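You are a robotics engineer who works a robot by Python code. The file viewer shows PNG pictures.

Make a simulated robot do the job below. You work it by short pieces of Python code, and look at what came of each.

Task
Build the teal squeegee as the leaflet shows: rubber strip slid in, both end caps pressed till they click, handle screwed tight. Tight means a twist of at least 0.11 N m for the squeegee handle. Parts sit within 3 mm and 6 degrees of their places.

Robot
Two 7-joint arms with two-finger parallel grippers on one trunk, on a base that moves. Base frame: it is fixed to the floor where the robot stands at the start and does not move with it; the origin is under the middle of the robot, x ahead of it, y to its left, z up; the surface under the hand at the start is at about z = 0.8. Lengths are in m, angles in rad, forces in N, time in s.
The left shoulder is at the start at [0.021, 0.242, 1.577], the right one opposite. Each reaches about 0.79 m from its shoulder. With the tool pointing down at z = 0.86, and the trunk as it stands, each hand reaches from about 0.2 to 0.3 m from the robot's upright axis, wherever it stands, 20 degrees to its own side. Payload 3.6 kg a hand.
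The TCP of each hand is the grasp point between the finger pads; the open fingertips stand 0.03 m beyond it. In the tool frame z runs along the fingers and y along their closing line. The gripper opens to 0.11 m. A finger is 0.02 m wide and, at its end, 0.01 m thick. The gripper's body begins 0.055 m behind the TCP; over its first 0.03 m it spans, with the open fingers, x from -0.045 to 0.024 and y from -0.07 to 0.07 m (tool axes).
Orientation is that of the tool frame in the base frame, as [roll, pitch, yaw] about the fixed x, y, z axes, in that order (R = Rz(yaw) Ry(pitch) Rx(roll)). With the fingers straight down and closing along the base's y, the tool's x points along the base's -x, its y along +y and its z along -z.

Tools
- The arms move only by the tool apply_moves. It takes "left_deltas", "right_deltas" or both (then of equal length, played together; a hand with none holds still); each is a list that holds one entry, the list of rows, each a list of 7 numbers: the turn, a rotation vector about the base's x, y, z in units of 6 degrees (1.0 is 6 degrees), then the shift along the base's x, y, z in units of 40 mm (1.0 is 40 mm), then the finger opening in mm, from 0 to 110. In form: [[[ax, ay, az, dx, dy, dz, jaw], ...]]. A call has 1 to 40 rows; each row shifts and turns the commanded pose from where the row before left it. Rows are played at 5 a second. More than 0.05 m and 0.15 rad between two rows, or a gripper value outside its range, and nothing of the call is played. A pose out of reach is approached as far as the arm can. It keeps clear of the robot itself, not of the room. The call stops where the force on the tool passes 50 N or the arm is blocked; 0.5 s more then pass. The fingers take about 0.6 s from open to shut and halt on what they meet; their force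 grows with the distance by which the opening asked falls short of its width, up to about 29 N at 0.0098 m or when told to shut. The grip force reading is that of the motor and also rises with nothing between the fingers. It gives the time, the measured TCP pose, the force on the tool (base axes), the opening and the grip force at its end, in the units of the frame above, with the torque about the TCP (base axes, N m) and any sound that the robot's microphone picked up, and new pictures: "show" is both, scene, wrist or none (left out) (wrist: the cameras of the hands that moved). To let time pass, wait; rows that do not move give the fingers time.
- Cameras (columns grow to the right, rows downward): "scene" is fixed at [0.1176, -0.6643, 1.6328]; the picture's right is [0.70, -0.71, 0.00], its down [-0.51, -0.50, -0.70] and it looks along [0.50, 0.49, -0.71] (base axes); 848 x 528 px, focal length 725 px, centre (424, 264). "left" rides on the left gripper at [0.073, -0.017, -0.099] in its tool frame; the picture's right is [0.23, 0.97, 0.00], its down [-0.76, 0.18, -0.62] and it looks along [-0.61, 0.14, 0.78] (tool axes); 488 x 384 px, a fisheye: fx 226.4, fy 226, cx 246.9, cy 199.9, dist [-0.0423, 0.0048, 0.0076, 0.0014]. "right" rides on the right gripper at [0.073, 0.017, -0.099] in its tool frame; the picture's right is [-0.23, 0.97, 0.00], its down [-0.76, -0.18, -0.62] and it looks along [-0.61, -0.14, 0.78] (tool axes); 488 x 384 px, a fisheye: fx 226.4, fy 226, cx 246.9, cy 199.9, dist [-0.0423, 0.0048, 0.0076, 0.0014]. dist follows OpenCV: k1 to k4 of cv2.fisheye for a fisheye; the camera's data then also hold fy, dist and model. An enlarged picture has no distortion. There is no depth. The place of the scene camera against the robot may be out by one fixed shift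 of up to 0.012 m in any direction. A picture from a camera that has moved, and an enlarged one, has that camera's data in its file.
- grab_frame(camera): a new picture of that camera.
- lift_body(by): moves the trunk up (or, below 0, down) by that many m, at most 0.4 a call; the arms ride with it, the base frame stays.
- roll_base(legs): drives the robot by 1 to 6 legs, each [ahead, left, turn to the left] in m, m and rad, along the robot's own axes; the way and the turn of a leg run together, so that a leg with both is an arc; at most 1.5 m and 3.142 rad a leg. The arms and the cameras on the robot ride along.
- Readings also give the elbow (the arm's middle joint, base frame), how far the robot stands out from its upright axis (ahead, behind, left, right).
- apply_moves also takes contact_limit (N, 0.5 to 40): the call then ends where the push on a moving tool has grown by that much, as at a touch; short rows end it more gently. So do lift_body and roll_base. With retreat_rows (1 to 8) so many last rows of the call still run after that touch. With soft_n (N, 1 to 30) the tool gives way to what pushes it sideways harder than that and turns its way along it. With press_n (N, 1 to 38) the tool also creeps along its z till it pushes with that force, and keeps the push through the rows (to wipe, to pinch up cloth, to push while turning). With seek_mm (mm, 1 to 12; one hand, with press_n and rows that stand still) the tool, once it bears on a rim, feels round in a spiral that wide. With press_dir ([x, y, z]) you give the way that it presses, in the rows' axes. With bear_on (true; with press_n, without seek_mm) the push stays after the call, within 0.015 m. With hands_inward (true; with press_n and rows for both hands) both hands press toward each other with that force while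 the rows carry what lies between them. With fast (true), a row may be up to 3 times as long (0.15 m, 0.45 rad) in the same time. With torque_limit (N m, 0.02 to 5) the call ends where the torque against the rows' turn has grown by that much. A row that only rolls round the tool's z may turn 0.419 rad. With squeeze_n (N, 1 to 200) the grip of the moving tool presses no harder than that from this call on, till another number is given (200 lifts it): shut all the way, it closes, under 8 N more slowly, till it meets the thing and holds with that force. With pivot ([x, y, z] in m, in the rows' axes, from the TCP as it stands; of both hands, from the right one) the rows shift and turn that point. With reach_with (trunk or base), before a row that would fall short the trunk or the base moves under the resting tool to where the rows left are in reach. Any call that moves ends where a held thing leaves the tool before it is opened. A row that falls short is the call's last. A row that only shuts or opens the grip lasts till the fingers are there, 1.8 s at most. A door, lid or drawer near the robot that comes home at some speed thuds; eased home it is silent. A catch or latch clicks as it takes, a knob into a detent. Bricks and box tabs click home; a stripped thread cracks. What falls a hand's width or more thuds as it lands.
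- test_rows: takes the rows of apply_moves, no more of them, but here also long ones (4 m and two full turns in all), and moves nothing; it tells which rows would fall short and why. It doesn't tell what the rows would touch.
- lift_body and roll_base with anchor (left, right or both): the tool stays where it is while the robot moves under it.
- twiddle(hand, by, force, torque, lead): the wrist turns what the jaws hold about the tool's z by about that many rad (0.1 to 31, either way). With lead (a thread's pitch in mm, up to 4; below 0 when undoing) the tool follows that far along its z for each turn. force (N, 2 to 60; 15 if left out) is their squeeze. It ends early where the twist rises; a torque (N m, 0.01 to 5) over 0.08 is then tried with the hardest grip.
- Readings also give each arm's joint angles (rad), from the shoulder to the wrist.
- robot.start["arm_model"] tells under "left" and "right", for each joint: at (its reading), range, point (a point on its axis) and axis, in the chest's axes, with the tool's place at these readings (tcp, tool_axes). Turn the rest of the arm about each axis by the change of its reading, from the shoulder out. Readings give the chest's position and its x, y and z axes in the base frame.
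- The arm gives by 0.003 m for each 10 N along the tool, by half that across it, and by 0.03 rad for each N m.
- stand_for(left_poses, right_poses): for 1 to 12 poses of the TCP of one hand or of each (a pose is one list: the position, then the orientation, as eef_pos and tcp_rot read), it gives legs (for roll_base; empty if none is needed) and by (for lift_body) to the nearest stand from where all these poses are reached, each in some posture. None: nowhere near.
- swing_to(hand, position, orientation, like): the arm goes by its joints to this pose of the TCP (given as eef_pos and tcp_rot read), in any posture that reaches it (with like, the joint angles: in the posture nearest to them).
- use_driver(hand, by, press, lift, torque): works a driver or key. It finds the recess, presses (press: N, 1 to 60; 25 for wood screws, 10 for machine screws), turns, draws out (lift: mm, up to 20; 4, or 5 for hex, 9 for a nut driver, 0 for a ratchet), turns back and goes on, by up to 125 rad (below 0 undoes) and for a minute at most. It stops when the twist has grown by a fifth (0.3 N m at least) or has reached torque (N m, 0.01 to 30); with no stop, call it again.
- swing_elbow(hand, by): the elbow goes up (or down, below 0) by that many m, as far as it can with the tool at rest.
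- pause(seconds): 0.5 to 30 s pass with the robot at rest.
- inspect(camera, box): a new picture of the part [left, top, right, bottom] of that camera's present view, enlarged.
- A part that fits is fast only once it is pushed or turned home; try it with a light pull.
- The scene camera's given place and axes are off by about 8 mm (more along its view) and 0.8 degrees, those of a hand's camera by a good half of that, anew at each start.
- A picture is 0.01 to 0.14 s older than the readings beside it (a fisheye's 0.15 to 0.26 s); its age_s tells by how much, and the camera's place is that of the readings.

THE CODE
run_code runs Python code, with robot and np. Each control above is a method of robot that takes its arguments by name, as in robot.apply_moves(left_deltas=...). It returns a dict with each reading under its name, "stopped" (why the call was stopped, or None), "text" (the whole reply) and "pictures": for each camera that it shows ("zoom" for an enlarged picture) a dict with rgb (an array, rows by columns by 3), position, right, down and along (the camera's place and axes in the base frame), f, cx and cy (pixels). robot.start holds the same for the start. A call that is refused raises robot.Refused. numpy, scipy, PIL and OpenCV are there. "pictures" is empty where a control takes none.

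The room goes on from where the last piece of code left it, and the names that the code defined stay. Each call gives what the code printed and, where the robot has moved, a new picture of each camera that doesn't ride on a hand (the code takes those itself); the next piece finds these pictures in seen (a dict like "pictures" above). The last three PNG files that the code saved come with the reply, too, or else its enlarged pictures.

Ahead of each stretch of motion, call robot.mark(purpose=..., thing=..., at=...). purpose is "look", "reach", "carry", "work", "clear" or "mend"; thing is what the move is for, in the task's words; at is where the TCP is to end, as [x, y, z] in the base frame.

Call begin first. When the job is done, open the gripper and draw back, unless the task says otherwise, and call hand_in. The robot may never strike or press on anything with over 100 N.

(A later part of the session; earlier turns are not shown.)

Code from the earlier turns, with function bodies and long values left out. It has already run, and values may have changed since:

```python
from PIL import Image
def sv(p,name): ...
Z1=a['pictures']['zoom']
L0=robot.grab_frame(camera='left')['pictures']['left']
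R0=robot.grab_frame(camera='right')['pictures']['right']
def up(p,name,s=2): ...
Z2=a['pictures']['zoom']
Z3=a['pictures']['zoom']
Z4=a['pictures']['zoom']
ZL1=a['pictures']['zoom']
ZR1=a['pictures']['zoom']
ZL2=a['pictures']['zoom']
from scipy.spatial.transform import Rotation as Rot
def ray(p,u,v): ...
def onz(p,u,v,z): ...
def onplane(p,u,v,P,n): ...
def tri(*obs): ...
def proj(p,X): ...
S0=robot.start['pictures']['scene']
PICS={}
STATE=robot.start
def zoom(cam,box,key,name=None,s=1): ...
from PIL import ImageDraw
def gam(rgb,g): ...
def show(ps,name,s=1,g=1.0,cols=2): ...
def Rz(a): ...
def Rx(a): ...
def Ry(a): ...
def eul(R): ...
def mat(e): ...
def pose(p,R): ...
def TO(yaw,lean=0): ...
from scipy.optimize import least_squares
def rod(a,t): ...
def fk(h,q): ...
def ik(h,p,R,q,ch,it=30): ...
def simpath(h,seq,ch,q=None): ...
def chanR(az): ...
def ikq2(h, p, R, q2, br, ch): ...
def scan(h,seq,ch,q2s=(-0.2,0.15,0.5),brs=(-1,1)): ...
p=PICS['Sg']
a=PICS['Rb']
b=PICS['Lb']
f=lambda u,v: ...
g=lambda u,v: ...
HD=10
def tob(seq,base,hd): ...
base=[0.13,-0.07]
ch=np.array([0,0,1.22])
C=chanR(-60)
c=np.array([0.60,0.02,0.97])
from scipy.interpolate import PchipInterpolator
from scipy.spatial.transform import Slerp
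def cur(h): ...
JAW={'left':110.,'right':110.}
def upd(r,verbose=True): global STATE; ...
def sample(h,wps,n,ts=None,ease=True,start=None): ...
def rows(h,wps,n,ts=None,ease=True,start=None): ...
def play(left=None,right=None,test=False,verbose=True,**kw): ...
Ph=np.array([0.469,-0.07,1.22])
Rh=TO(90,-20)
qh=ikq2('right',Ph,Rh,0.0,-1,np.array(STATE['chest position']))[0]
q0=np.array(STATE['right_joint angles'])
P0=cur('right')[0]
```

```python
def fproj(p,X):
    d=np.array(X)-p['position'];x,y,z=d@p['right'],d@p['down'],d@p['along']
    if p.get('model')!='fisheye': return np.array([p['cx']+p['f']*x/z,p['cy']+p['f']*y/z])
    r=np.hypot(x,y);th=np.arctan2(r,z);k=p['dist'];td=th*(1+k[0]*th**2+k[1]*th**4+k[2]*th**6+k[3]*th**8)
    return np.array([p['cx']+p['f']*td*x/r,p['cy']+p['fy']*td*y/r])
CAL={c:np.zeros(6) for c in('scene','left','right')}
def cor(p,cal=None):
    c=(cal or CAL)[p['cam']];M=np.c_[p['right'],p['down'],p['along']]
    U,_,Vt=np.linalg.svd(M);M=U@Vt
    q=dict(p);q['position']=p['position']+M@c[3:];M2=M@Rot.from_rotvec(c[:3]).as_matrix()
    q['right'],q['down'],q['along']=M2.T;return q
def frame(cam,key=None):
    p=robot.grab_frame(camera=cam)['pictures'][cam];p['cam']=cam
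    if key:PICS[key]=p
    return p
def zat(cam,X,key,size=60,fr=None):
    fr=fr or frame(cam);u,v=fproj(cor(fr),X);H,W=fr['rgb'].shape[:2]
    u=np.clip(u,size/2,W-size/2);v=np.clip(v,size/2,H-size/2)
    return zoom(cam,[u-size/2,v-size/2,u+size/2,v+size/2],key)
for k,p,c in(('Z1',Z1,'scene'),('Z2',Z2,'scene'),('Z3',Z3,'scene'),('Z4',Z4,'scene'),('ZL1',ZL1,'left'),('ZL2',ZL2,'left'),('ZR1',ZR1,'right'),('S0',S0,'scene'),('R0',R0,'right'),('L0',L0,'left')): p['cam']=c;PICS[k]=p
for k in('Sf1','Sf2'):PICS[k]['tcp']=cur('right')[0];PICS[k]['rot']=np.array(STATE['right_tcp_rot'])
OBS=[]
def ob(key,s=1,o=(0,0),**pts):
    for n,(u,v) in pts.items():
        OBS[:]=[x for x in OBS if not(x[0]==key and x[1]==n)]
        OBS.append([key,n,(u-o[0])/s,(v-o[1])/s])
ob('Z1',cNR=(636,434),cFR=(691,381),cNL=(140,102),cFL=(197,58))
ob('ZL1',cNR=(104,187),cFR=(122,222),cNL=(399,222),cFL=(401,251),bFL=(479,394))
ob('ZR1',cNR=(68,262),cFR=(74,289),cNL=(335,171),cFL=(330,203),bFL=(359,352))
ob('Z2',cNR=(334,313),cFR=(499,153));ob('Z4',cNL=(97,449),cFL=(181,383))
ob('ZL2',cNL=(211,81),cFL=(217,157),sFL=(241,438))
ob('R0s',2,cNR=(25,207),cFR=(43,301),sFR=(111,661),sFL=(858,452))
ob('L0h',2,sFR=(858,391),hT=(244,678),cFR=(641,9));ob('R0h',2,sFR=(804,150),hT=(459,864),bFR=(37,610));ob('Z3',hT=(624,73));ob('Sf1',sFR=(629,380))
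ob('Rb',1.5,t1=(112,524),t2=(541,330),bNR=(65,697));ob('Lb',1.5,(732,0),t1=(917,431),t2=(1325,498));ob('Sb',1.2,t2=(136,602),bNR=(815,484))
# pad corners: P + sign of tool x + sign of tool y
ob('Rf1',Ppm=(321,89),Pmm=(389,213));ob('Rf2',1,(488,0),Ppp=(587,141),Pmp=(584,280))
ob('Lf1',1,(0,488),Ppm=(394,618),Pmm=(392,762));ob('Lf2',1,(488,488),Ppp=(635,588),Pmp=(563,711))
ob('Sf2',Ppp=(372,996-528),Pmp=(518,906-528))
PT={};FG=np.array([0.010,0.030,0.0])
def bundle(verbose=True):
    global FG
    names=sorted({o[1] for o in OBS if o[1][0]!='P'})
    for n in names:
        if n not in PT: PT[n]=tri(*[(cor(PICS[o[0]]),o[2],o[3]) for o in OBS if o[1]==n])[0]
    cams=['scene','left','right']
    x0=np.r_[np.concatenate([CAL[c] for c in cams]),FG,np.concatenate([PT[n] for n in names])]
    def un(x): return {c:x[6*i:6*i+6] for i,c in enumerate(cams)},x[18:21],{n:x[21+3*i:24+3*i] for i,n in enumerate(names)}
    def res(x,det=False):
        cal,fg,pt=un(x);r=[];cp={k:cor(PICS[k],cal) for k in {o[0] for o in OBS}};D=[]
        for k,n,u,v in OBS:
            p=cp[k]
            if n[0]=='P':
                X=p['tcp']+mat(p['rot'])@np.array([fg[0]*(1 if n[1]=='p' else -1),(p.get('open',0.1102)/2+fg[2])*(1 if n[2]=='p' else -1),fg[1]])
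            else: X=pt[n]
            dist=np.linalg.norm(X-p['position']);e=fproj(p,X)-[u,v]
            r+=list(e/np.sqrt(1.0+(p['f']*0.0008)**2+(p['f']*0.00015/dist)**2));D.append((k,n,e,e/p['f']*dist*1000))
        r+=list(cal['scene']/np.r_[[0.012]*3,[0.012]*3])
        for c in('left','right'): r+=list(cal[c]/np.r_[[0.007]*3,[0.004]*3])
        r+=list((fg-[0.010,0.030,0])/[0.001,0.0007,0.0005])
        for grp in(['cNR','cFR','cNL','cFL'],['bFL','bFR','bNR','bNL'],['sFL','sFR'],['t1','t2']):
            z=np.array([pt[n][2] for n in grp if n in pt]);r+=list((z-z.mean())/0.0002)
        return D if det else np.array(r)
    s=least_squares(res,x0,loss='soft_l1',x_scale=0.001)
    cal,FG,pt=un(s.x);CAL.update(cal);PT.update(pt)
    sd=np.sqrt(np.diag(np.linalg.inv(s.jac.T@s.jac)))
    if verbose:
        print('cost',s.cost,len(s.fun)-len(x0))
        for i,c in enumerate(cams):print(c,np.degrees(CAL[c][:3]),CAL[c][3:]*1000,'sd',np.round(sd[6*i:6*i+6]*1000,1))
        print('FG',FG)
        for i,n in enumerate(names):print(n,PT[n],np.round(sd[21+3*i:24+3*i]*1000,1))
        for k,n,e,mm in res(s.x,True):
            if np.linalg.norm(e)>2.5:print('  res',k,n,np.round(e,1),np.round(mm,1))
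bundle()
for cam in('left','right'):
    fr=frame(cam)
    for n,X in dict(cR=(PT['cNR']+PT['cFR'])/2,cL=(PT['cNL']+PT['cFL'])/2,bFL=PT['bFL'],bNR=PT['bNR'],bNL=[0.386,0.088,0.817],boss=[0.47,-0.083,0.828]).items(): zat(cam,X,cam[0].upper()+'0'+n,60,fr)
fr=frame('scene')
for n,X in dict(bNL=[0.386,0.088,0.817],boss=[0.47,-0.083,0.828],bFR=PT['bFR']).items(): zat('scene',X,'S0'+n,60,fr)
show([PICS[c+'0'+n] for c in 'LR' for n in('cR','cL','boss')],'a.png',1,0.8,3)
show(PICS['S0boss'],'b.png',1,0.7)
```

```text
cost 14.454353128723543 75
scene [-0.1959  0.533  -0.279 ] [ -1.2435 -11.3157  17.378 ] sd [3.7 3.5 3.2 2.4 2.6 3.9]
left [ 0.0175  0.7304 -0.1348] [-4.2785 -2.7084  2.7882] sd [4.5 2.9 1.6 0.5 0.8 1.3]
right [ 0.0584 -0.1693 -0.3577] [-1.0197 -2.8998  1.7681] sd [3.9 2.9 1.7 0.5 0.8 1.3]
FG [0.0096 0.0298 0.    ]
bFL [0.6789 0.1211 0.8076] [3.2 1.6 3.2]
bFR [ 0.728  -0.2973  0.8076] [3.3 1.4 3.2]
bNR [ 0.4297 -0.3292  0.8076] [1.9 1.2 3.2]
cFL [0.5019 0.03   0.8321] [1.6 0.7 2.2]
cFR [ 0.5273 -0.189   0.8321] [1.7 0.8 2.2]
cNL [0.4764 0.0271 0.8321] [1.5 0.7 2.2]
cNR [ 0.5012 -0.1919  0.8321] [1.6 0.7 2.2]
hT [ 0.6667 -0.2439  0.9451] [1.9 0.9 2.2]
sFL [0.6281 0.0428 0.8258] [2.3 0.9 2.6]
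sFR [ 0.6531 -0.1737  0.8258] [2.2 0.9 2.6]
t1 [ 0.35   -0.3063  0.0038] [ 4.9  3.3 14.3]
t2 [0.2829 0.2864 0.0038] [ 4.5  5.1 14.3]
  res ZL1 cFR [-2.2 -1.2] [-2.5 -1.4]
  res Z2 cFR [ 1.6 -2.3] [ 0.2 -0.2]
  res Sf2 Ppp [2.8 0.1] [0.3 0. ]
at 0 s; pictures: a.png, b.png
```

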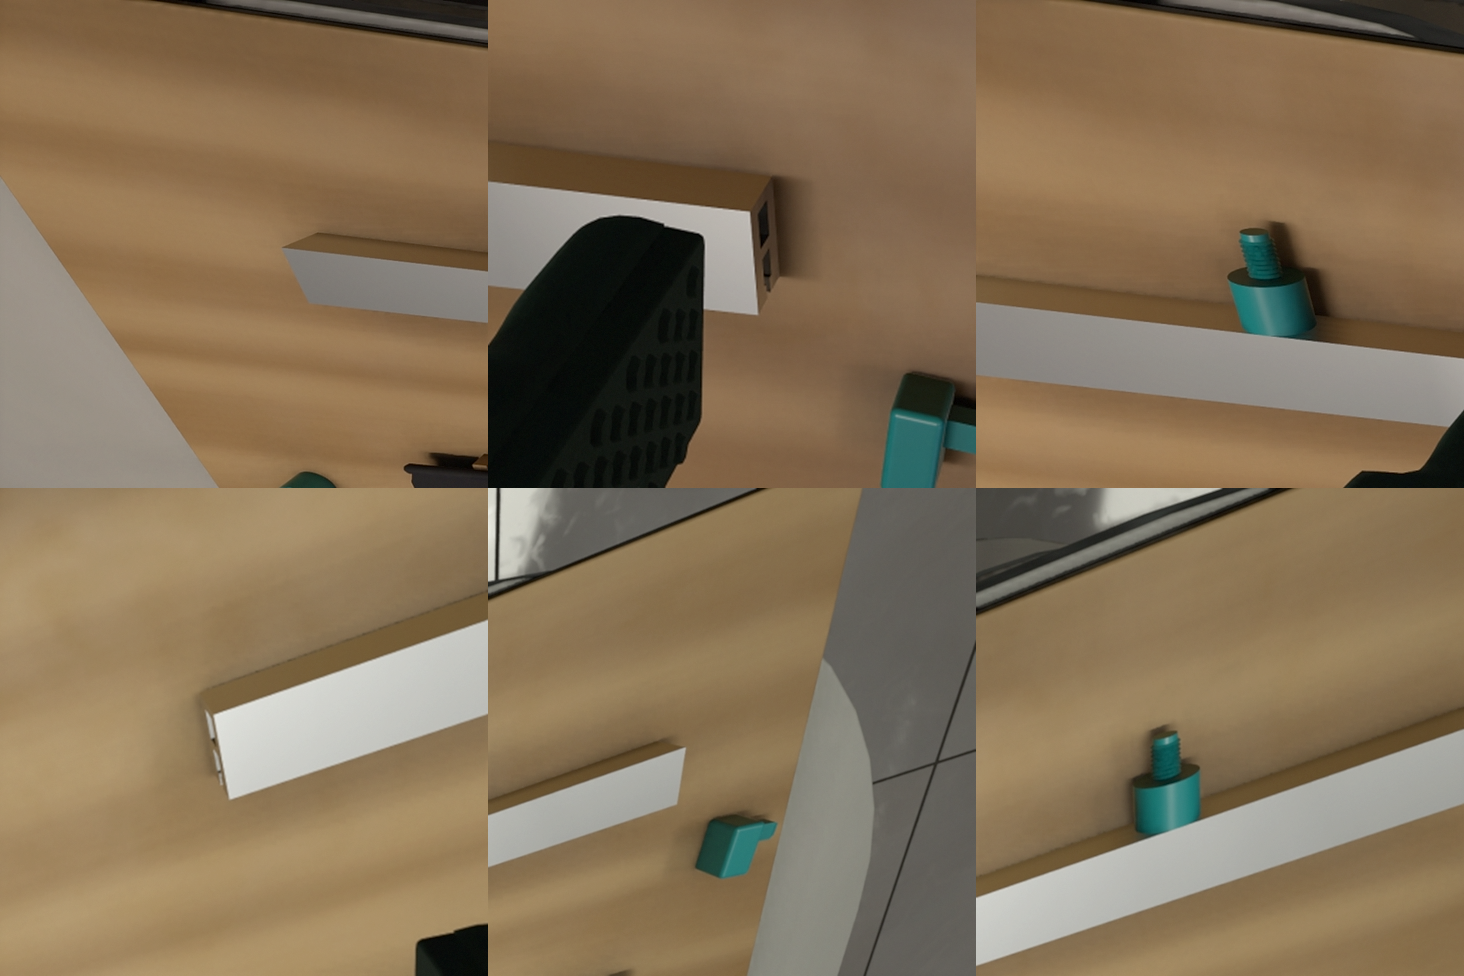

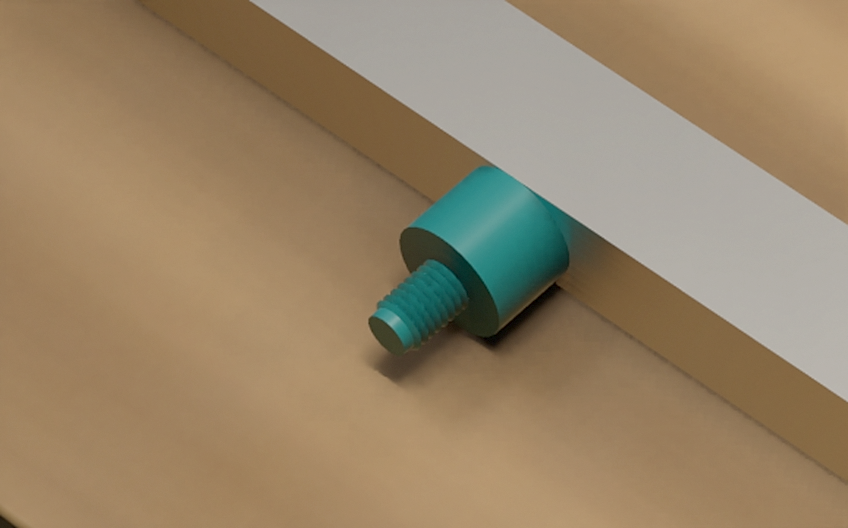

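```python
OBS[:]=[o for o in OBS if not(o[0] in('ZL1','ZR1') and o[1][0]=='c')]
ob('L0cR',cNR=(283,248),cFR=(310,303));ob('L0cL',1,(488,0),cNL=(750,212),cFL=(758,315))
ob('R0cR',1,(0,488),cNR=(214,713),cFR=(230,799));ob('R0cL',1,(488,488),cNL=(686,747),cFL=(678,804))
robot.mark(purpose='reach',thing='rubber strip',at=[0.625,-0.06,0.845])
try:
    upd(robot.swing_to(hand='right',position=list(map(float,Ph)),orientation=list(map(float,eul(Rh))),like=list(map(float,qh))))
except robot.Refused as e: print('refused',e)
```

```text
clock: 5.6
left_eef_pos: [0.3924, 0.1251, 1.0686]
left_tcp_rot: [-3.141, 0.0, -3.14]
left_ft_force: [0.3, 0.7, -0.4]
left_torque: [-0.02, 0.01, 0.0]
left_opening: 0.1102
left_grasp_force: 0.1
left_joint angles: [0.222, -0.084, -0.279, 1.367, 0.62, -1.957, 0.929]
left_elbow: [0.1188, 0.2044, 1.2789]
right_eef_pos: [0.4703, -0.0699, 1.2186]
right_tcp_rot: [3.137, 0.35, -1.573]
right_ft_force: [0.2, 1.0, 0.0]
right_torque: [0.02, 0.0, -0.01]
right_opening: 0.1102
right_grasp_force: 0.1
right_joint angles: [0.56, 0.024, -0.386, 1.414, 1.351, -2.213, -0.291]
right_elbow: [0.209, -0.2373, 1.3268]
trunk travel left (down, up): [-0.69, 0.073]
robot x, y, heading: [0.0027, 0.0, -0.004]
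stands out: [0.539, 0.27, 0.299, 0.302]
chest position: [0.001, 0.0002, 1.5757]
chest axes: [[1.0, 0.0, -0.0019], [0.0, 1.0, 0.0], [0.0019, 0.0, 1.0]]
at 6 s; pictures: scene
```

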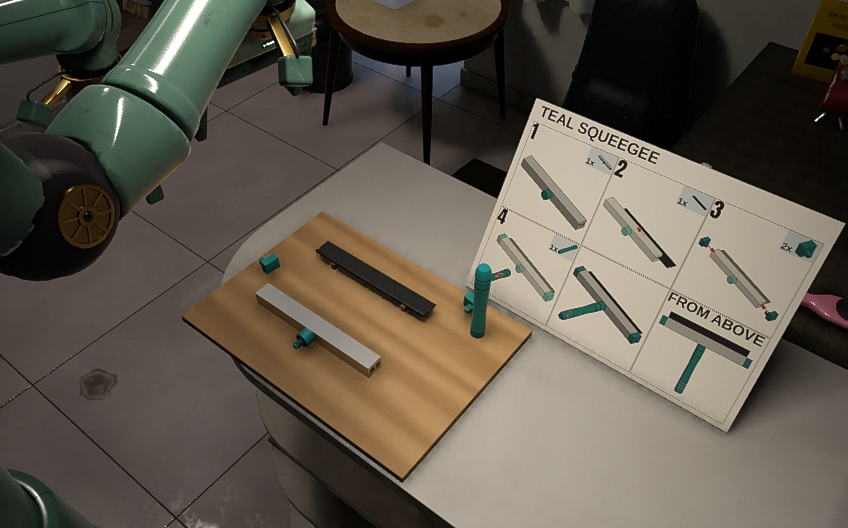

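```python
from scipy import ndimage as ndi
def nrm(v): v=np.array(v,float);return v/np.linalg.norm(v)
def grads(p,sg=1.0):
    im=(np.asarray(p['rgb'])/255.)**0.6
    return [ndi.gaussian_filter(im[...,c],sg,order=(0,1)) for c in range(3)],[ndi.gaussian_filter(im[...,c],sg,order=(1,0)) for c in range(3)]
def findcorner(key,X,dirs,L=0.016,rad=8):
    p=cor(PICS[key]);gx,gy=grads(p);c=fproj(p,X)
    E=[]
    for d in dirs:
        e=fproj(p,X+L*nrm(d))-c;n=np.array([-e[1],e[0]])/np.linalg.norm(e);S=c+np.linspace(0.15,1,30)[:,None]*e
        t=np.arange(-rad,rad+.01,0.1);Q=S[None]+t[:,None,None]*n-0.5
        sc=sum((n[0]*ndi.map_coordinates(gx[k],[Q[...,1],Q[...,0]],order=1)+n[1]*ndi.map_coordinates(gy[k],[Q[...,1],Q[...,0]],order=1)).mean(1)**2 for k in range(3))**.5
        E.append((n,t[(sc*(1-0.5*(t/rad)**2)).argmax()]))
    return c+np.linalg.solve(np.array([e[0] for e in E]),[e[1] for e in E])
CX=nrm(PT['cFR']-PT['cNR']+PT['cFL']-PT['cNL']);CY=nrm(PT['cNL']-PT['cNR']+PT['cFL']-PT['cFR'])
def cdirs(n): return [CX*(1 if n[1]=='N' else -1),CY*(1 if n[2]=='R' else -1)]
def tiles(items,name,half=30,s=4,cols=6):
    n=len(items);W=2*half*s;out=Image.new('RGB',(W*min(cols,n),W*((n+cols-1)//cols)))
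    for i,(k,nm,u,v) in enumerate(items):
        u0,v0=int(u)-half,int(v)-half
        im=Image.fromarray(gam(PICS[k]['rgb'],0.6)).crop((u0,v0,u0+2*half,v0+2*half)).resize((W,W),Image.BICUBIC);d=ImageDraw.Draw(im)
        x,y=(u-u0)*s,(v-v0)*s;d.ellipse([x-2,y-2,x+2,y+2],outline='red');d.text((3,3),'%d %s'%(i,k),fill='yellow')
        out.paste(im,((i%cols)*W,(i//cols)*W))
    out.save(name)
def survey(cam,tag,names,rad=8):
    fr=frame(cam,tag);it=[]
    for n in names:
        u,v=fproj(cor(fr),PT[n])
        if cam!='scene' and not(15<u<473 and 8<v<255):continue
        zat(cam,PT[n],tag+n,60 if cam!='scene' else 88,fr)
        it.append([tag+n,n,*findcorner(tag+n,PT[n],cdirs(n),rad=rad)])
    return it
NM=['cNR','cFR','cNL','cFL','sFR','sFL']
IT=survey('right','R1',NM+['bFL','bFR'])+survey('scene','S1',NM+['bFL'])
for k,ns in(('L0cR',['cNR','cFR']),('L0cL',['cNL','cFL']),('R0cR',['cNR','cFR']),('R0cL',['cNL','cFL'])):
    for n in ns: IT.append([k,n,*findcorner(k,PT[n],cdirs(n),rad=3)])
tiles(IT,'a.png')
robot.mark(purpose='reach',thing='squeegee channel',at=[0.498,-0.055,0.854])
play(left=rows('left',[([0.355,0.14,1.21],TO(-90),55)],15),right=[[0,0,0,0,0,0,float(j)] for j in np.linspace(106,52,15)],verbose=False);print(STATE['stopped'])
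robot.mark(purpose='reach',thing='rubber strip',at=[0.625,-0.06,0.845])
upd(robot.roll_base(legs=[[0.143,-0.077,0.104]]))
```

```text
None
clock: 11.5
left_eef_pos: [0.4838, 0.1079, 1.211]
left_tcp_rot: [-3.141, 0.003, 1.674]
left_ft_force: [-0.1, -0.3, -0.9]
left_torque: [0.03, -0.03, -0.04]
left_opening: 0.056
left_grasp_force: 0.0
left_joint angles: [0.314, 0.237, -0.552, 1.925, 1.649, -2.8, 0.349]
left_elbow: [0.2517, 0.2418, 1.2917]
right_eef_pos: [0.619, -0.0895, 1.2202]
right_tcp_rot: [3.139, 0.348, -1.469]
right_ft_force: [0.5, -0.6, -1.4]
right_torque: [-0.02, -0.02, -0.02]
right_opening: 0.0521
right_grasp_force: 0.0
right_joint angles: [0.562, 0.026, -0.389, 1.41, 1.349, -2.213, -0.291]
right_elbow: [0.3789, -0.2855, 1.327]
trunk travel left (down, up): [-0.69, 0.073]
robot x, y, heading: [0.1444, -0.0704, 0.099]
stands out: [0.525, 0.308, 0.367, 0.302]
chest position: [0.1443, -0.068, 1.5762]
chest axes: [[0.9948, 0.1017, -0.001], [-0.1017, 0.9948, -0.0002], [0.0009, 0.0003, 1.0]]
at 12 s; pictures: scene, a.png
```

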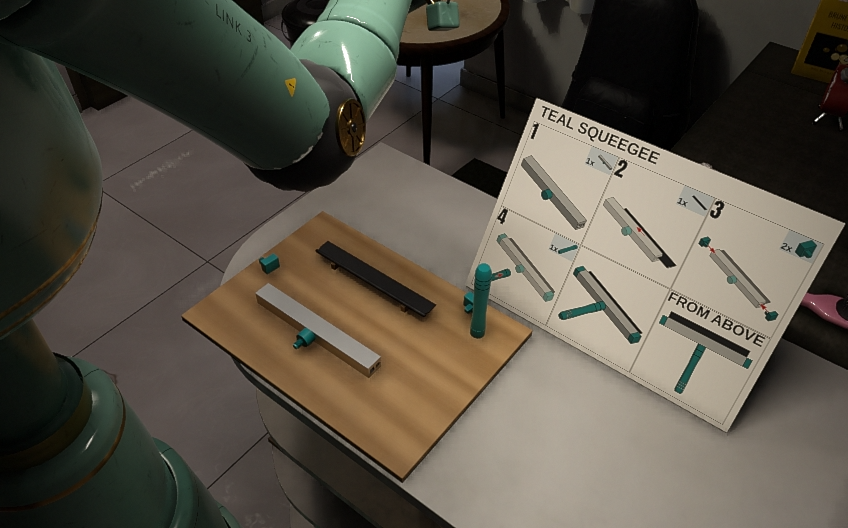

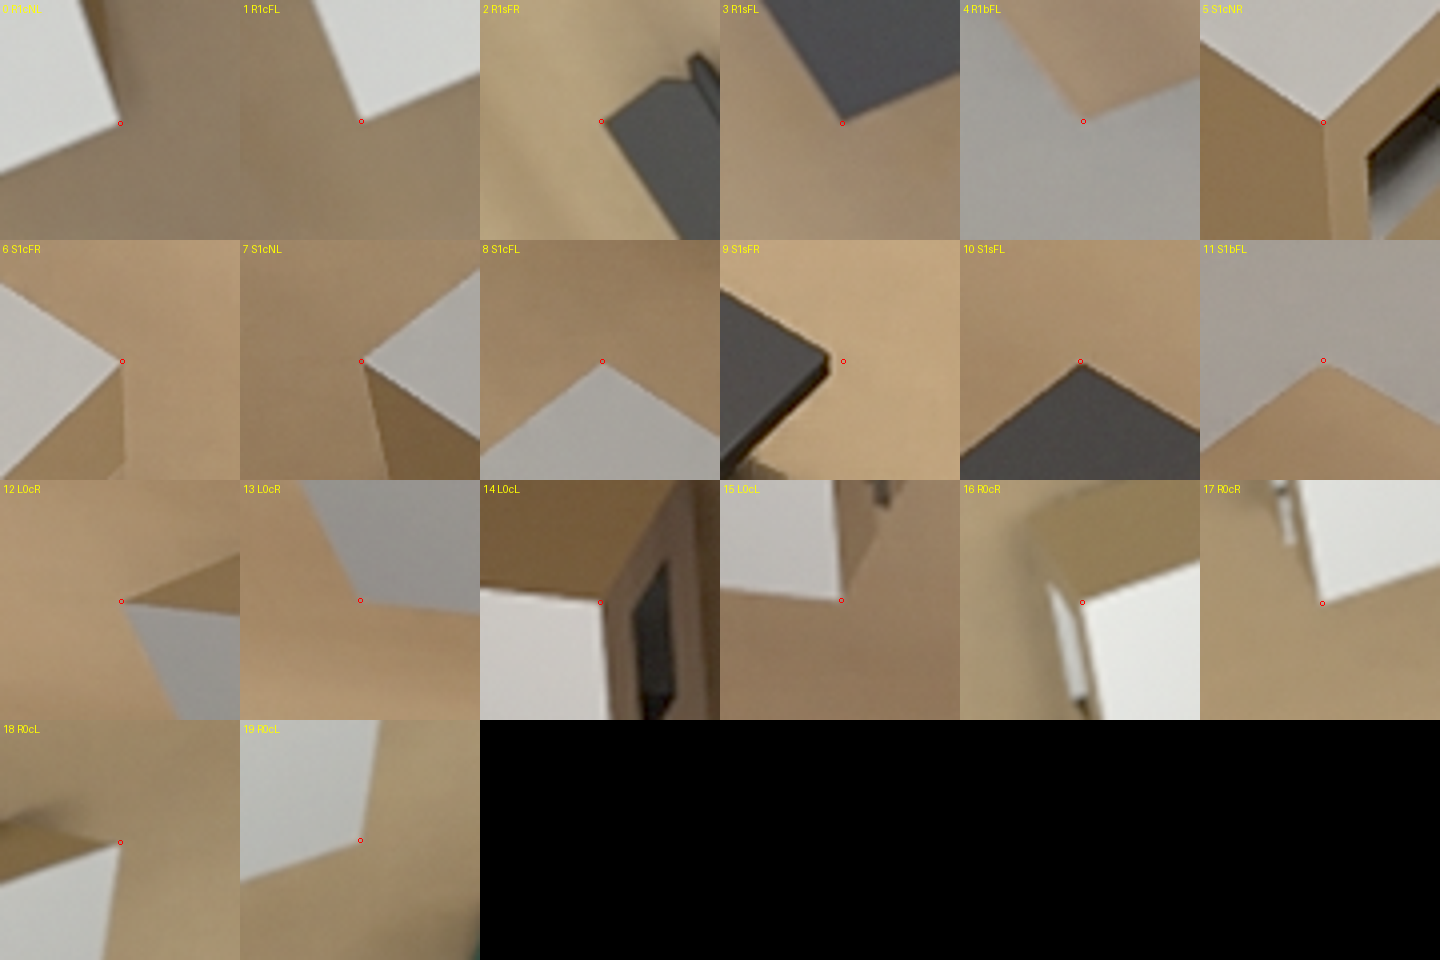

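```python
def addit(IT,skip=()):
    for i,(k,n,u,v) in enumerate(IT):
        if i not in skip: ob(k,**{n:(u,v)})
IT[9][2]-=3.3;IT[9][3]-=2
addit(IT)
OBS[:]=[o for o in OBS if o[0] not in('Z1','Z2','Z4','ZL1','ZR1')]
bundle(False)
IT=survey('right','R2',NM+['bFL','bFR'])+survey('left','L2',NM+['bFL','bFR'])
tiles(IT,'a.png')
upd(robot.lift_body(by=-0.255))
show([frame('left'),frame('right')],'b.png',1.5,0.7)
```

```text
clock: 15.2
left_eef_pos: [0.4845, 0.1055, 0.9556]
left_tcp_rot: [-3.141, 0.003, 1.672]
left_ft_force: [-0.4, -0.2, -0.4]
left_torque: [-0.03, 0.01, -0.01]
left_opening: 0.056
left_grasp_force: 0.1
left_joint angles: [0.857, 0.639, -1.258, 1.998, 1.621, -2.012, 0.335]
left_elbow: [0.3404, 0.3596, 1.1411]
right_eef_pos: [0.62, -0.0904, 0.964]
right_tcp_rot: [3.137, 0.348, -1.469]
right_ft_force: [0.4, 0.1, -0.3]
right_torque: [0.0, 0.01, 0.0]
right_opening: 0.0521
right_grasp_force: 0.1
right_joint angles: [0.766, 0.326, -0.841, 1.511, 1.566, -1.866, -0.176]
right_elbow: [0.4259, -0.363, 1.1049]
trunk travel left (down, up): [-0.435, 0.328]
robot x, y, heading: [0.1442, -0.0704, 0.099]
stands out: [0.525, 0.308, 0.474, 0.398]
chest position: [0.1649, -0.0654, 1.3213]
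chest axes: [[0.9934, 0.1015, -0.0542], [-0.1016, 0.9948, 0.0], [0.0539, 0.0055, 0.9985]]
at 15 s; pictures: scene, a.png, b.png
```

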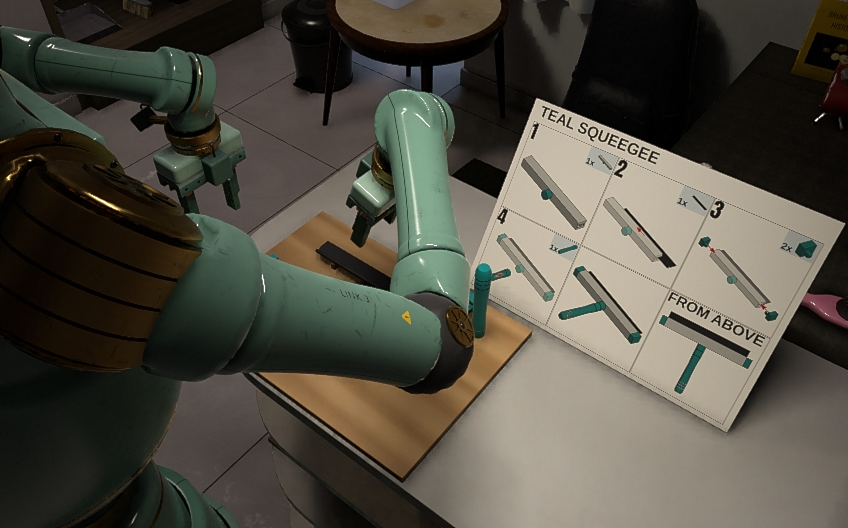

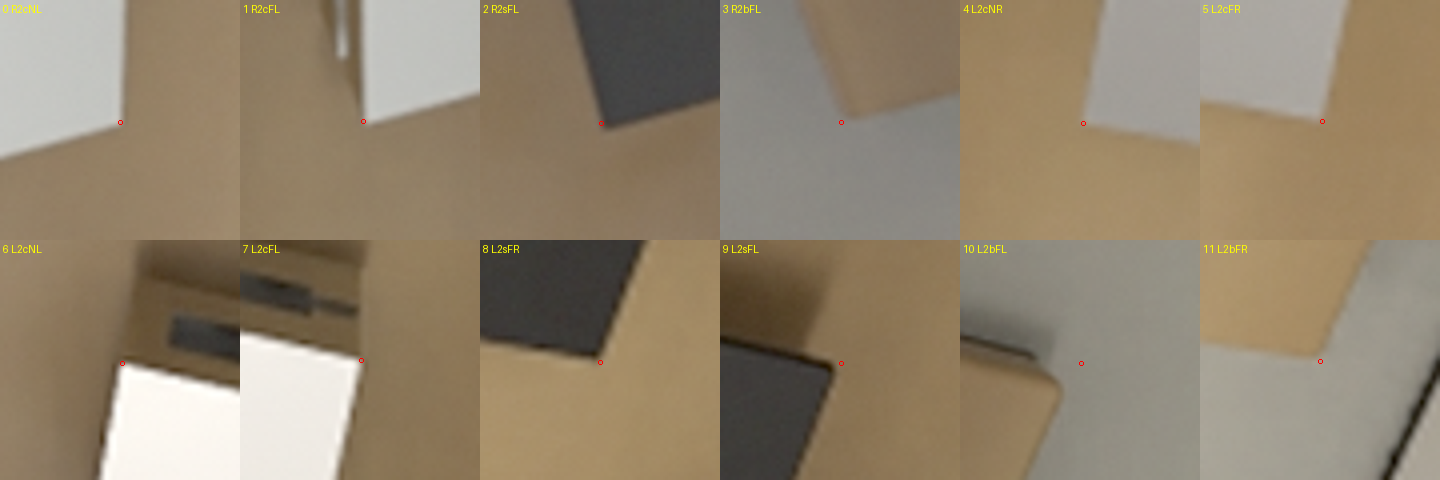

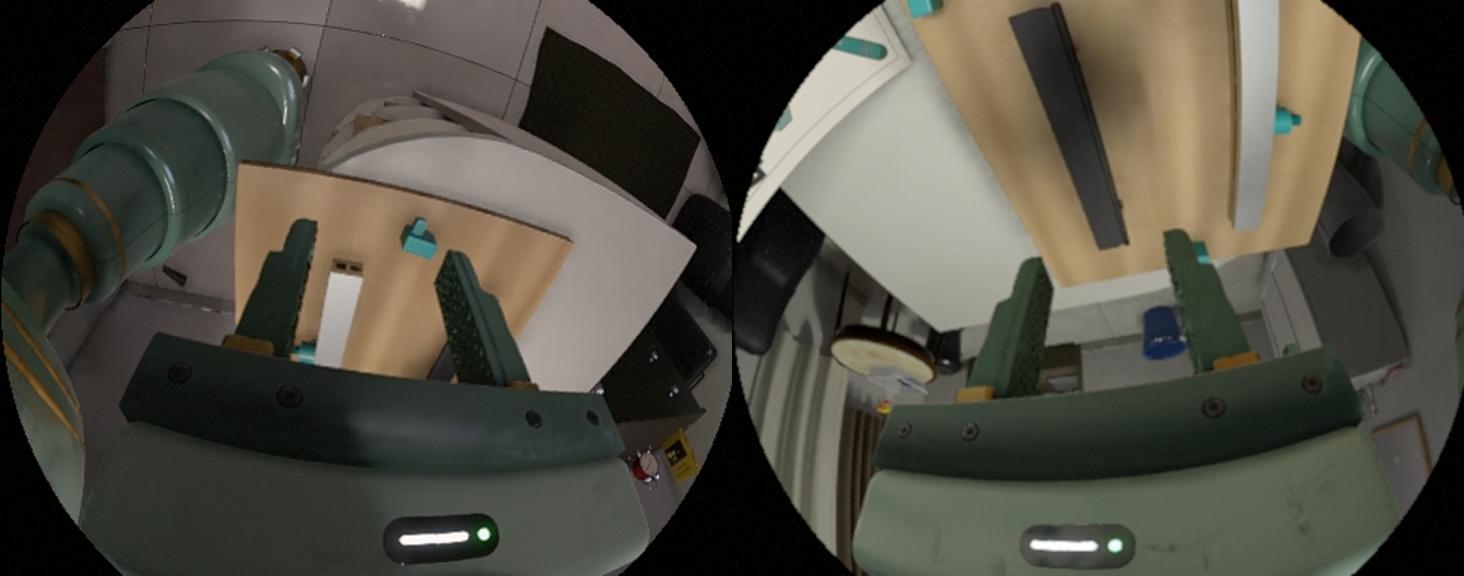

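```python
IT[2][2]+=1;IT[2][3]+=1.3;IT[8][3]-=1;IT[9][2]-=1.5;IT[9][3]+=1.7
addit(IT,skip=(10,))
bundle(False)
IT=survey('right','R3',NM+['bFL'])+survey('left','L3',['cNL','cFL'])
tiles(IT,'a.png')
a=zat('left',(PT['cNL']+PT['cFL'])/2-[0,0,0.01],'L3end',40);b=zat('left',[0.532,0.072,0.82],'L3cap',45)
c=zat('right',PT['sFL']-[0.012,0.01,0],'R3sL',45);d=zat('right',PT['sFR']+[-0.012,0.02,0],'R3sR',70)
show([a,b,c,d],'b.png',1.5,0.6)
```

```text
at 15 s; pictures: a.png, b.png
```

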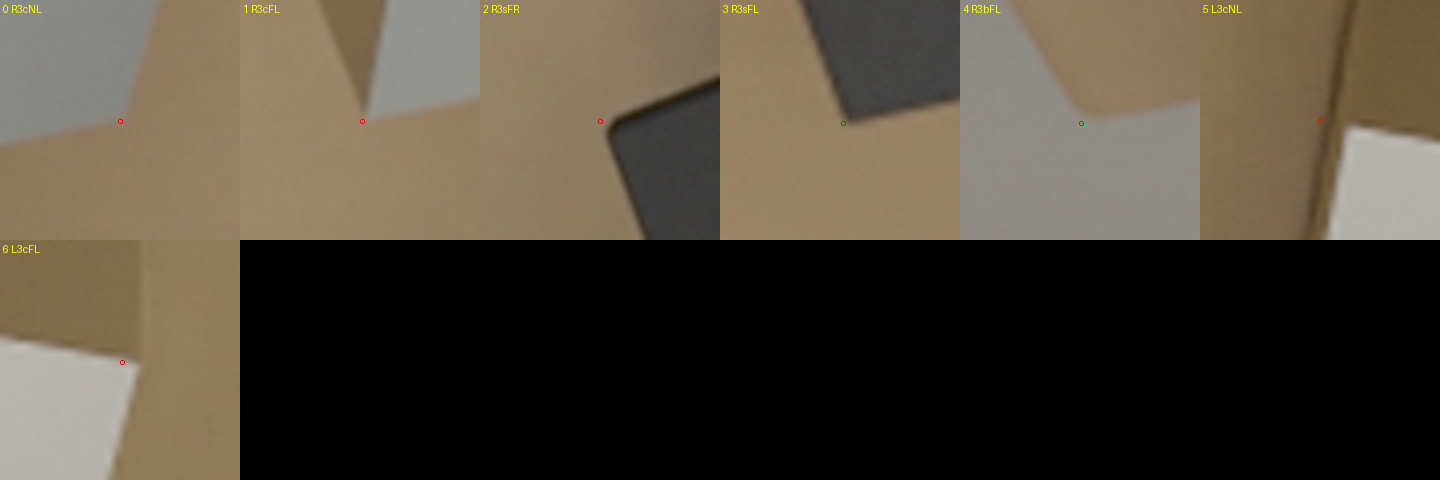

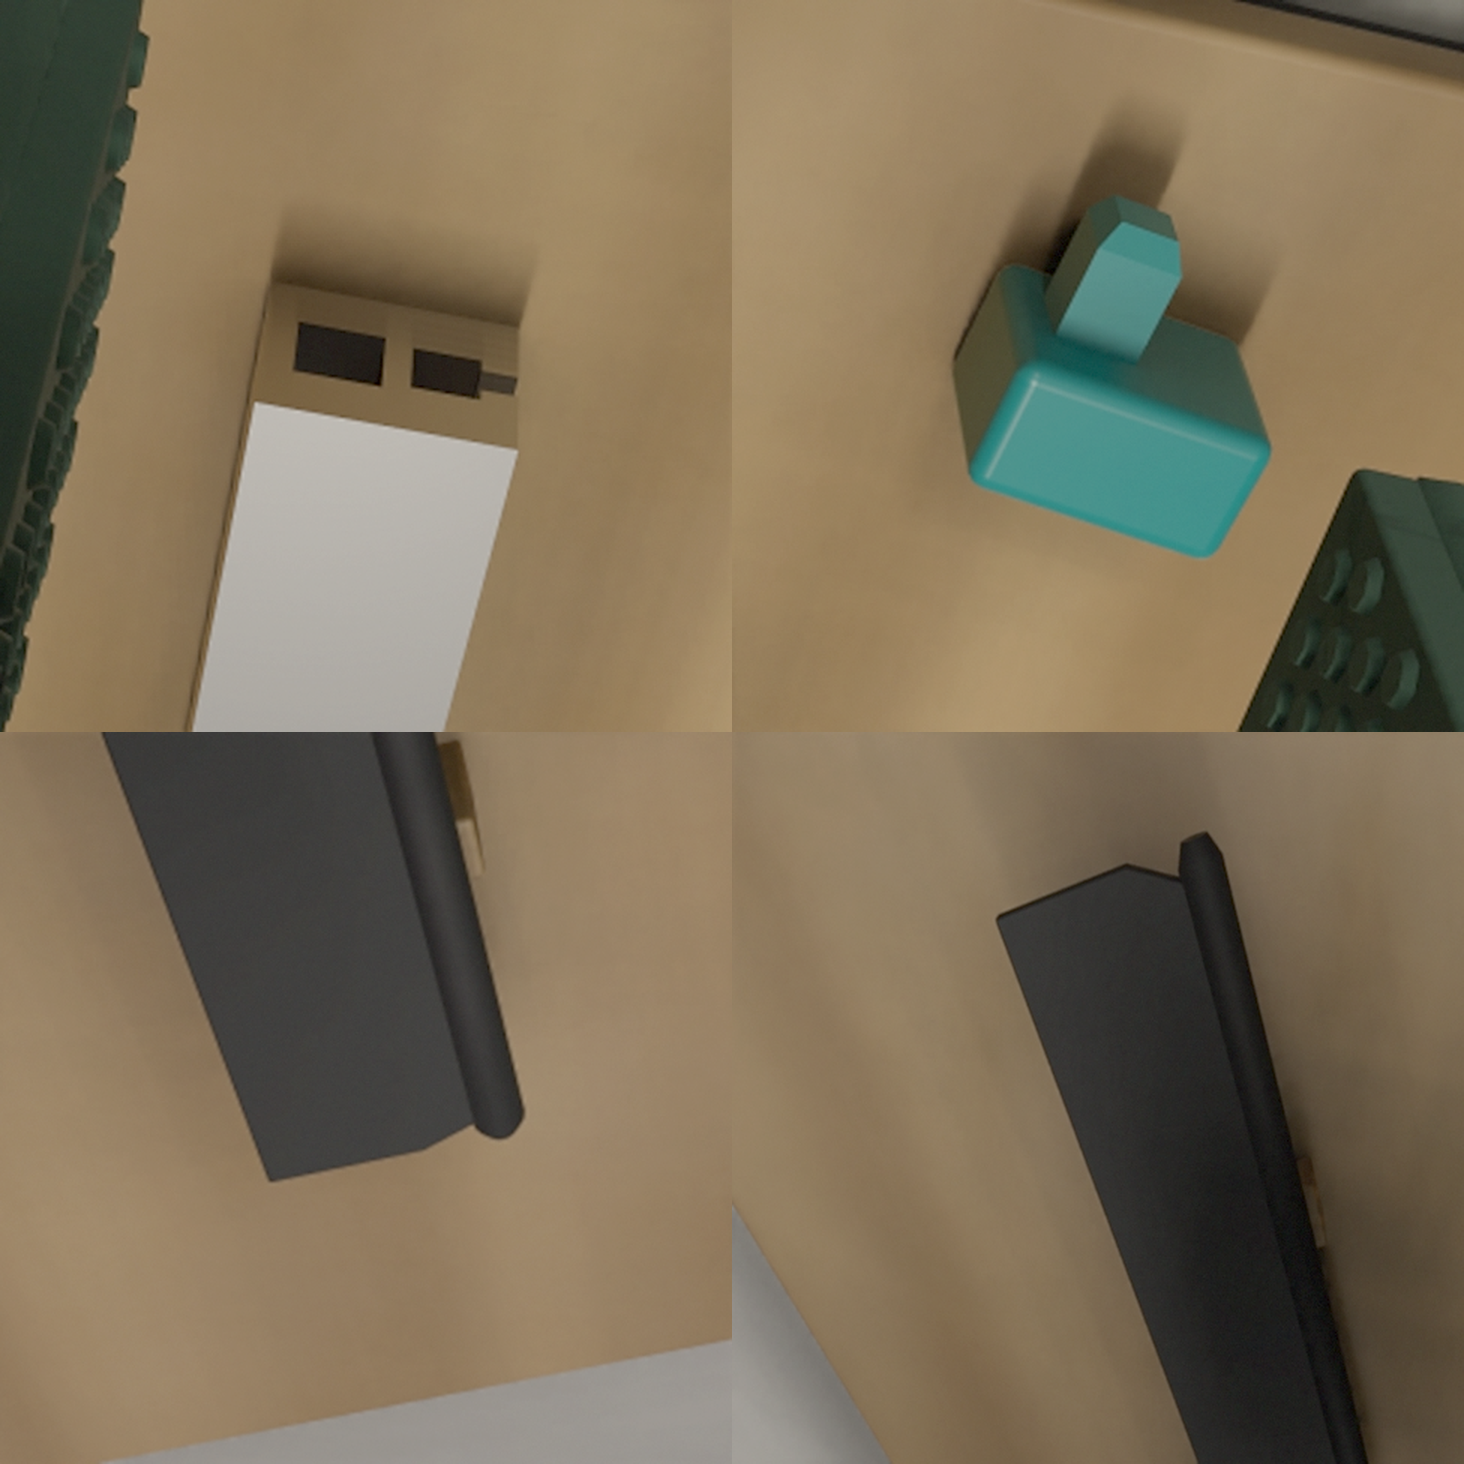

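```python
for i,(du,dv) in {0:(1.2,0),1:(1,0),2:(1.7,2.5),3:(1,0),4:(2,0)}.items(): IT[i][2]+=du;IT[i][3]+=dv
addit(IT,skip=(5,6))
ob('L3end',1.5,cNL=(255,402),cFL=(518,451));ob('R3sL',1.5,(0,732),sFL=(270,1182));ob('R3sR',1.5,(732,732),sFR=(996,920))
def vid(p): return (p['cam'],)+tuple(np.round(p['position'],4))
VN={}
def cor(p,cal=None,vn=None,use=True):
    c=(cal or CAL)[p['cam']]+((VN if vn is None else vn).get(vid(p),0) if use else 0);M=np.c_[p['right'],p['down'],p['along']]
    U,_,Vt=np.linalg.svd(M);M=U@Vt
    q=dict(p);q['position']=p['position']+M@c[3:];M2=M@Rot.from_rotvec(c[:3]).as_matrix()
    q['right'],q['down'],q['along']=M2.T;return q
def bundle(verbose=True):
    global FG
    names=sorted({o[1] for o in OBS if o[1][0]!='P'})
    for n in names:
        if n not in PT: PT[n]=tri(*[(cor(PICS[o[0]]),o[2],o[3]) for o in OBS if o[1]==n])[0]
    cams=['scene','left','right'];keys=sorted({o[0] for o in OBS});vs=sorted({vid(PICS[k]) for k in keys if PICS[k]['cam']!='scene'})
    kv={k:vid(PICS[k]) for k in keys};rep={kv[k]:k for k in keys}
    N=21+3*len(names)
    x0=np.r_[np.concatenate([CAL[c] for c in cams]),FG,np.concatenate([PT[n] for n in names]),np.concatenate([VN.get(v,np.zeros(6)) for v in vs])]
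    def un(x): return {c:x[6*i:6*i+6] for i,c in enumerate(cams)},x[18:21],{n:x[21+3*i:24+3*i] for i,n in enumerate(names)},{v:x[N+6*i:N+6*i+6] for i,v in enumerate(vs)}
    def res(x,det=False):
        cal,fg,pt,vn=un(x);r=[];D=[];cv={v:cor(PICS[k],cal,vn) for v,k in rep.items()}
        for k,n,u,v in OBS:
            if n[0]=='P':
                p=cor(PICS[k],cal,vn,False)
                X=p['tcp']+mat(p['rot'])@np.array([fg[0]*(1 if n[1]=='p' else -1),(p.get('open',0.1102)/2+fg[2])*(1 if n[2]=='p' else -1),fg[1]])
            else:
                X=pt[n];p=dict(cv[kv[k]]);p.update({a:PICS[k][a] for a in('f','cx','cy')})
            dist=np.linalg.norm(X-p['position']);e=fproj(p,X)-[u,v]
            sg=0.0004 if n[0] in 'Pbh' else 0.0001
            r+=list(e/np.sqrt(0.5+(p['f']*0.0003)**2+(p['f']*sg/dist)**2));D.append((k,n,e,e/p['f']*dist*1000))
        r+=list(cal['scene']/np.r_[[0.012]*3,[0.012]*3])
        for c in('left','right'): r+=list(cal[c]/np.r_[[0.007]*3,[0.004]*3])
        for v in vs:r+=list(vn[v]/np.r_[[0.001]*3,[0.0005]*3])
        r+=list((fg-[0.010,0.030,0])/[0.001,0.0007,0.0007])
        for grp in(['cNR','cFR','cNL','cFL'],['bFL','bFR','bNR','bNL'],['sFL','sFR'],['t1','t2']):
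            z=np.array([pt[n][2] for n in grp if n in pt]);r+=list((z-z.mean())/0.0001)
        return D if det else np.array(r)
    s=least_squares(res,x0,loss='soft_l1',x_scale=0.001,max_nfev=25)
    cal,FG,pt,vn=un(s.x);CAL.update(cal);PT.update(pt);VN.update(vn)
    sd=np.sqrt(np.diag(np.linalg.inv(s.jac.T@s.jac)))
    if verbose:
        print('cost',s.cost,len(s.fun)-len(x0))
        for i,c in enumerate(cams):print(c,np.degrees(CAL[c][:3]),CAL[c][3:]*1000,'sd',np.round(sd[6*i:6*i+6]*1000,1))
        print('FG',FG)
        for v in vs:print(v[0],np.array(v[1:]),np.round(vn[v]*1000,1))
        for i,n in enumerate(names):print(n,PT[n],np.round(sd[21+3*i:24+3*i]*1000,1))
        for k,n,e,mm in res(s.x,True):
            if np.linalg.norm(e)>2.5:print('  res',k,n,np.round(e,1),np.round(mm,1))
bundle()
CY=nrm((PT['cNL']-PT['cNR']+PT['cFL']-PT['cFR'])*[1,1,0]);CZ=np.array([0,0,1.]);CX=np.cross(CY,CZ);CR=np.c_[CX,CY,CZ]
CT=(PT['cNL']+PT['cNR']+PT['cFL']+PT['cFR'])/4;print('top centre',CT,'yaw',np.degrees(np.arctan2(CX[1],CX[0])))
loc=lambda X:np.round(CR.T@(X-CT)*1000,1)
for n in PT:print(n,loc(PT[n]))
p=cor(PICS['Z2'])
print('right end',[loc(onplane(p,u,v,PT['cNR'],CY))[[0,2]] for u,v in[(334,313),(499,153),(343,440),(508,283),(357,332),(414,277),(418,327),(361,383),(433,264),(478,221),(481,262),(436,305),(502,208),(503,227)]])
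p=cor(PICS['L3end'])
print('left end',[loc(onplane(p,u/1.5,v/1.5,PT['cNL'],CY))[[0,2]] for u,v in[(272,281),(520,327),(294,370),(382,386),(386,338),(299,322),(411,387),(479,399),(481,361),(414,349),(517,395),(518,378)]])
```

```text
cost 31.071281555361946 119
scene [ 0.0475  0.4428 -0.5041] [-0.8106 -9.0509 20.8712] sd [1.8 1.6 1.9 1.3 1.4 2.6]
left [-0.2722  0.8531 -0.1499] [-4.7848 -3.0819  0.7672] sd [1.8 1.6 1.7 0.4 0.5 1. ]
right [-0.1455 -0.0144 -0.3584] [-1.5454 -3.4155  0.8758] sd [1.8 1.9 1.5 0.4 0.5 1. ]
FG [0.0096 0.0298 0.0006]
left [0.3196 0.1069 1.1689] [ 0.4  0.  -0.  -0.1  0.  -0.2]
left [0.459  0.1772 1.3087] [-0.6  0.5  0.2  0.2  0.3 -0.1]
left [0.4604 0.1771 1.054 ] [-0.3 -0.6 -0.1 -1.5  0.3 -0.1]
right [ 0.3582 -0.2646  1.2633] [-0.1  1.1 -0.4  0.1  0.1 -0.1]
right [ 0.4527 -0.1741  1.288 ] [-1.5  0.3  0.8  0.4  0.2  0.5]
right [ 0.6111 -0.1943  1.0347] [ 0.6 -0.9 -0.2 -1.  -0.7  0.3]
right [ 0.6116 -0.1944  1.2886] [ 0.7 -0.8 -0.5 -0.6 -0.4 -0. ]
bFL [0.6792 0.1212 0.812 ] [0.8 0.9 1.4]
bFR [ 0.7273 -0.2956  0.812 ] [1.  1.1 1.4]
bNR [ 0.4305 -0.3284  0.812 ] [1.4 1.2 1.4]
cFL [0.502  0.0301 0.8348] [0.5 0.4 1. ]
cFR [ 0.5273 -0.1885  0.8348] [0.6 0.6 1. ]
cNL [0.4761 0.0272 0.8348] [0.5 0.4 1. ]
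cNR [ 0.5015 -0.1914  0.8348] [0.5 0.5 1. ]
hT [ 0.6658 -0.2427  0.9479] [0.8 0.8 1.1]
sFL [0.6279 0.0435 0.8289] [0.6 0.5 1.1]
sFR [ 0.6529 -0.1725  0.8289] [0.6 0.7 1.1]
t1 [ 0.3543 -0.304   0.006 ] [2.  2.  6.6]
t2 [0.2861 0.2883 0.006 ] [1.7 2.8 6.6]
  res Rf2 Ppp [3.2 2.7] [0.4 0.3]
  res Rf2 Pmp [2.7 0.9] [0.4 0.1]
  res Lf1 Ppm [ 2.6 -0.2] [ 0.3 -0. ]
  res Lf2 Pmp [-0.4 -3. ] [-0.1 -0.4]
  res Sf2 Pmp [ 2.2 -1.4] [ 0.2 -0.1]
top centre [ 0.5017 -0.0806  0.8348] yaw 6.616847358910797
bFL [199.5 180.  -22.8]
bFR [ 199.3 -239.6  -22.8]
bNR [ -99.3 -237.9  -22.8]
cFL [ 13. 110.   0.]
cFR [  13. -110.    0.]
cNL [-13. 110.  -0.]
cNR [ -13. -110.   -0.]
hT [ 144.3 -179.9  113.1]
sFL [139.6 108.8  -5.9]
sFR [ 139.5 -108.7   -5.9]
t1 [-172.2 -204.9 -828.8]
t2 [-171.7  391.3 -828.8]
right end [array([-12.9,   0. ]), array([12.8,  0.2]), array([-12.9, -21.7]), array([ 13.2, -22.4]), array([-9.8, -6.5]), array([-0.9, -6.5]), array([ -0.8, -15.2]), array([ -9.7, -15.3]), array([ 2. , -7.4]), array([ 9.1, -7.5]), array([  9.3, -14.6]), array([  2.1, -14.5]), array([12.9, -9.1]), array([ 12.9, -12.4])]
left end [array([-12.9, -21.8]), array([ 12.9, -22. ]), array([-9.6, -6.6]), array([-0.8, -6.7]), array([ -0.8, -15.3]), array([ -9.7, -15.2]), array([ 2.1, -7.4]), array([ 8.9, -7.5]), array([  9. , -14.3]), array([  2.1, -14.3]), array([12.7, -9.5]), array([ 12.8, -12.5])]
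at 15 s; pictures: none, as the robot has not moved
```

```python
def crop(key,c,half,s,g=0.5):
    im=Image.fromarray(gam(PICS[key]['rgb'],g)).crop((c[0]-half,c[1]-half,c[0]+half,c[1]+half)).resize((int(2*half*s),int(2*half*s)),Image.BICUBIC);return im
def hcat(ims,name,cols=None):
    cols=cols or len(ims);w=max(i.width for i in ims);h=max(i.height for i in ims)
    out=Image.new('RGB',(w*cols,h*((len(ims)+cols-1)//cols)))
    for k,i in enumerate(ims): out.paste(i,((k%cols)*w,(k//cols)*h))
    out.save(name)
s=cor(PICS['Sf1']);r=cor(PICS['R3sR']);h=lambda u,v:((u-732)/1.5,(v-732)/1.5)
X,e=tri((s,521,487),(r,*h(1195,838)));print('bead end',loc(X),e)
X,e=tri((s,560,452),(r,*h(1127,868)));print('chamfer',loc(X),e)
z=CT[2]-0.0065
print([loc(onz(r,*h(u,v),z)) for u,v in[(1180,868),(1224,858),(1336,1463),(1366,1463),(1197,1463)]])
r=cor(PICS['R3sL'])
print([loc(onz(r,u/1.5,(v-732)/1.5,z)) for u,v in[(472,1120),(524,1108),(373,733),(433,733),(500,1139),(481,875),(443,745)]])
hcat([crop('Sf1',(560,430),95,4),crop('S1sFL',(390,300),95,4)],'a.png')
```

```text
bead end [ 112.6 -108.8   -6.3] [0.0, 0.0]
chamfer [ 121.9 -108.7   -6.7] [0.2, 0.2]
[array([ 115.3, -107. ,   -6.5]), array([ 109.7, -106.5,   -6.5]), array([115.5, -36.4,  -6.5]), array([110.2, -35. ,  -6.5]), array([139.9, -42.9,  -6.5])]
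[array([115.8, 106.2,  -6.5]), array([109.9, 106. ,  -6.5]), array([115.4,  49.5,  -6.5]), array([110. ,  51.1,  -6.5]), array([113.3, 110.3,  -6.5]), array([108.6,  70.2,  -6.5]), array([109.3,  52.8,  -6.5])]
at 15 s; pictures: a.png
```

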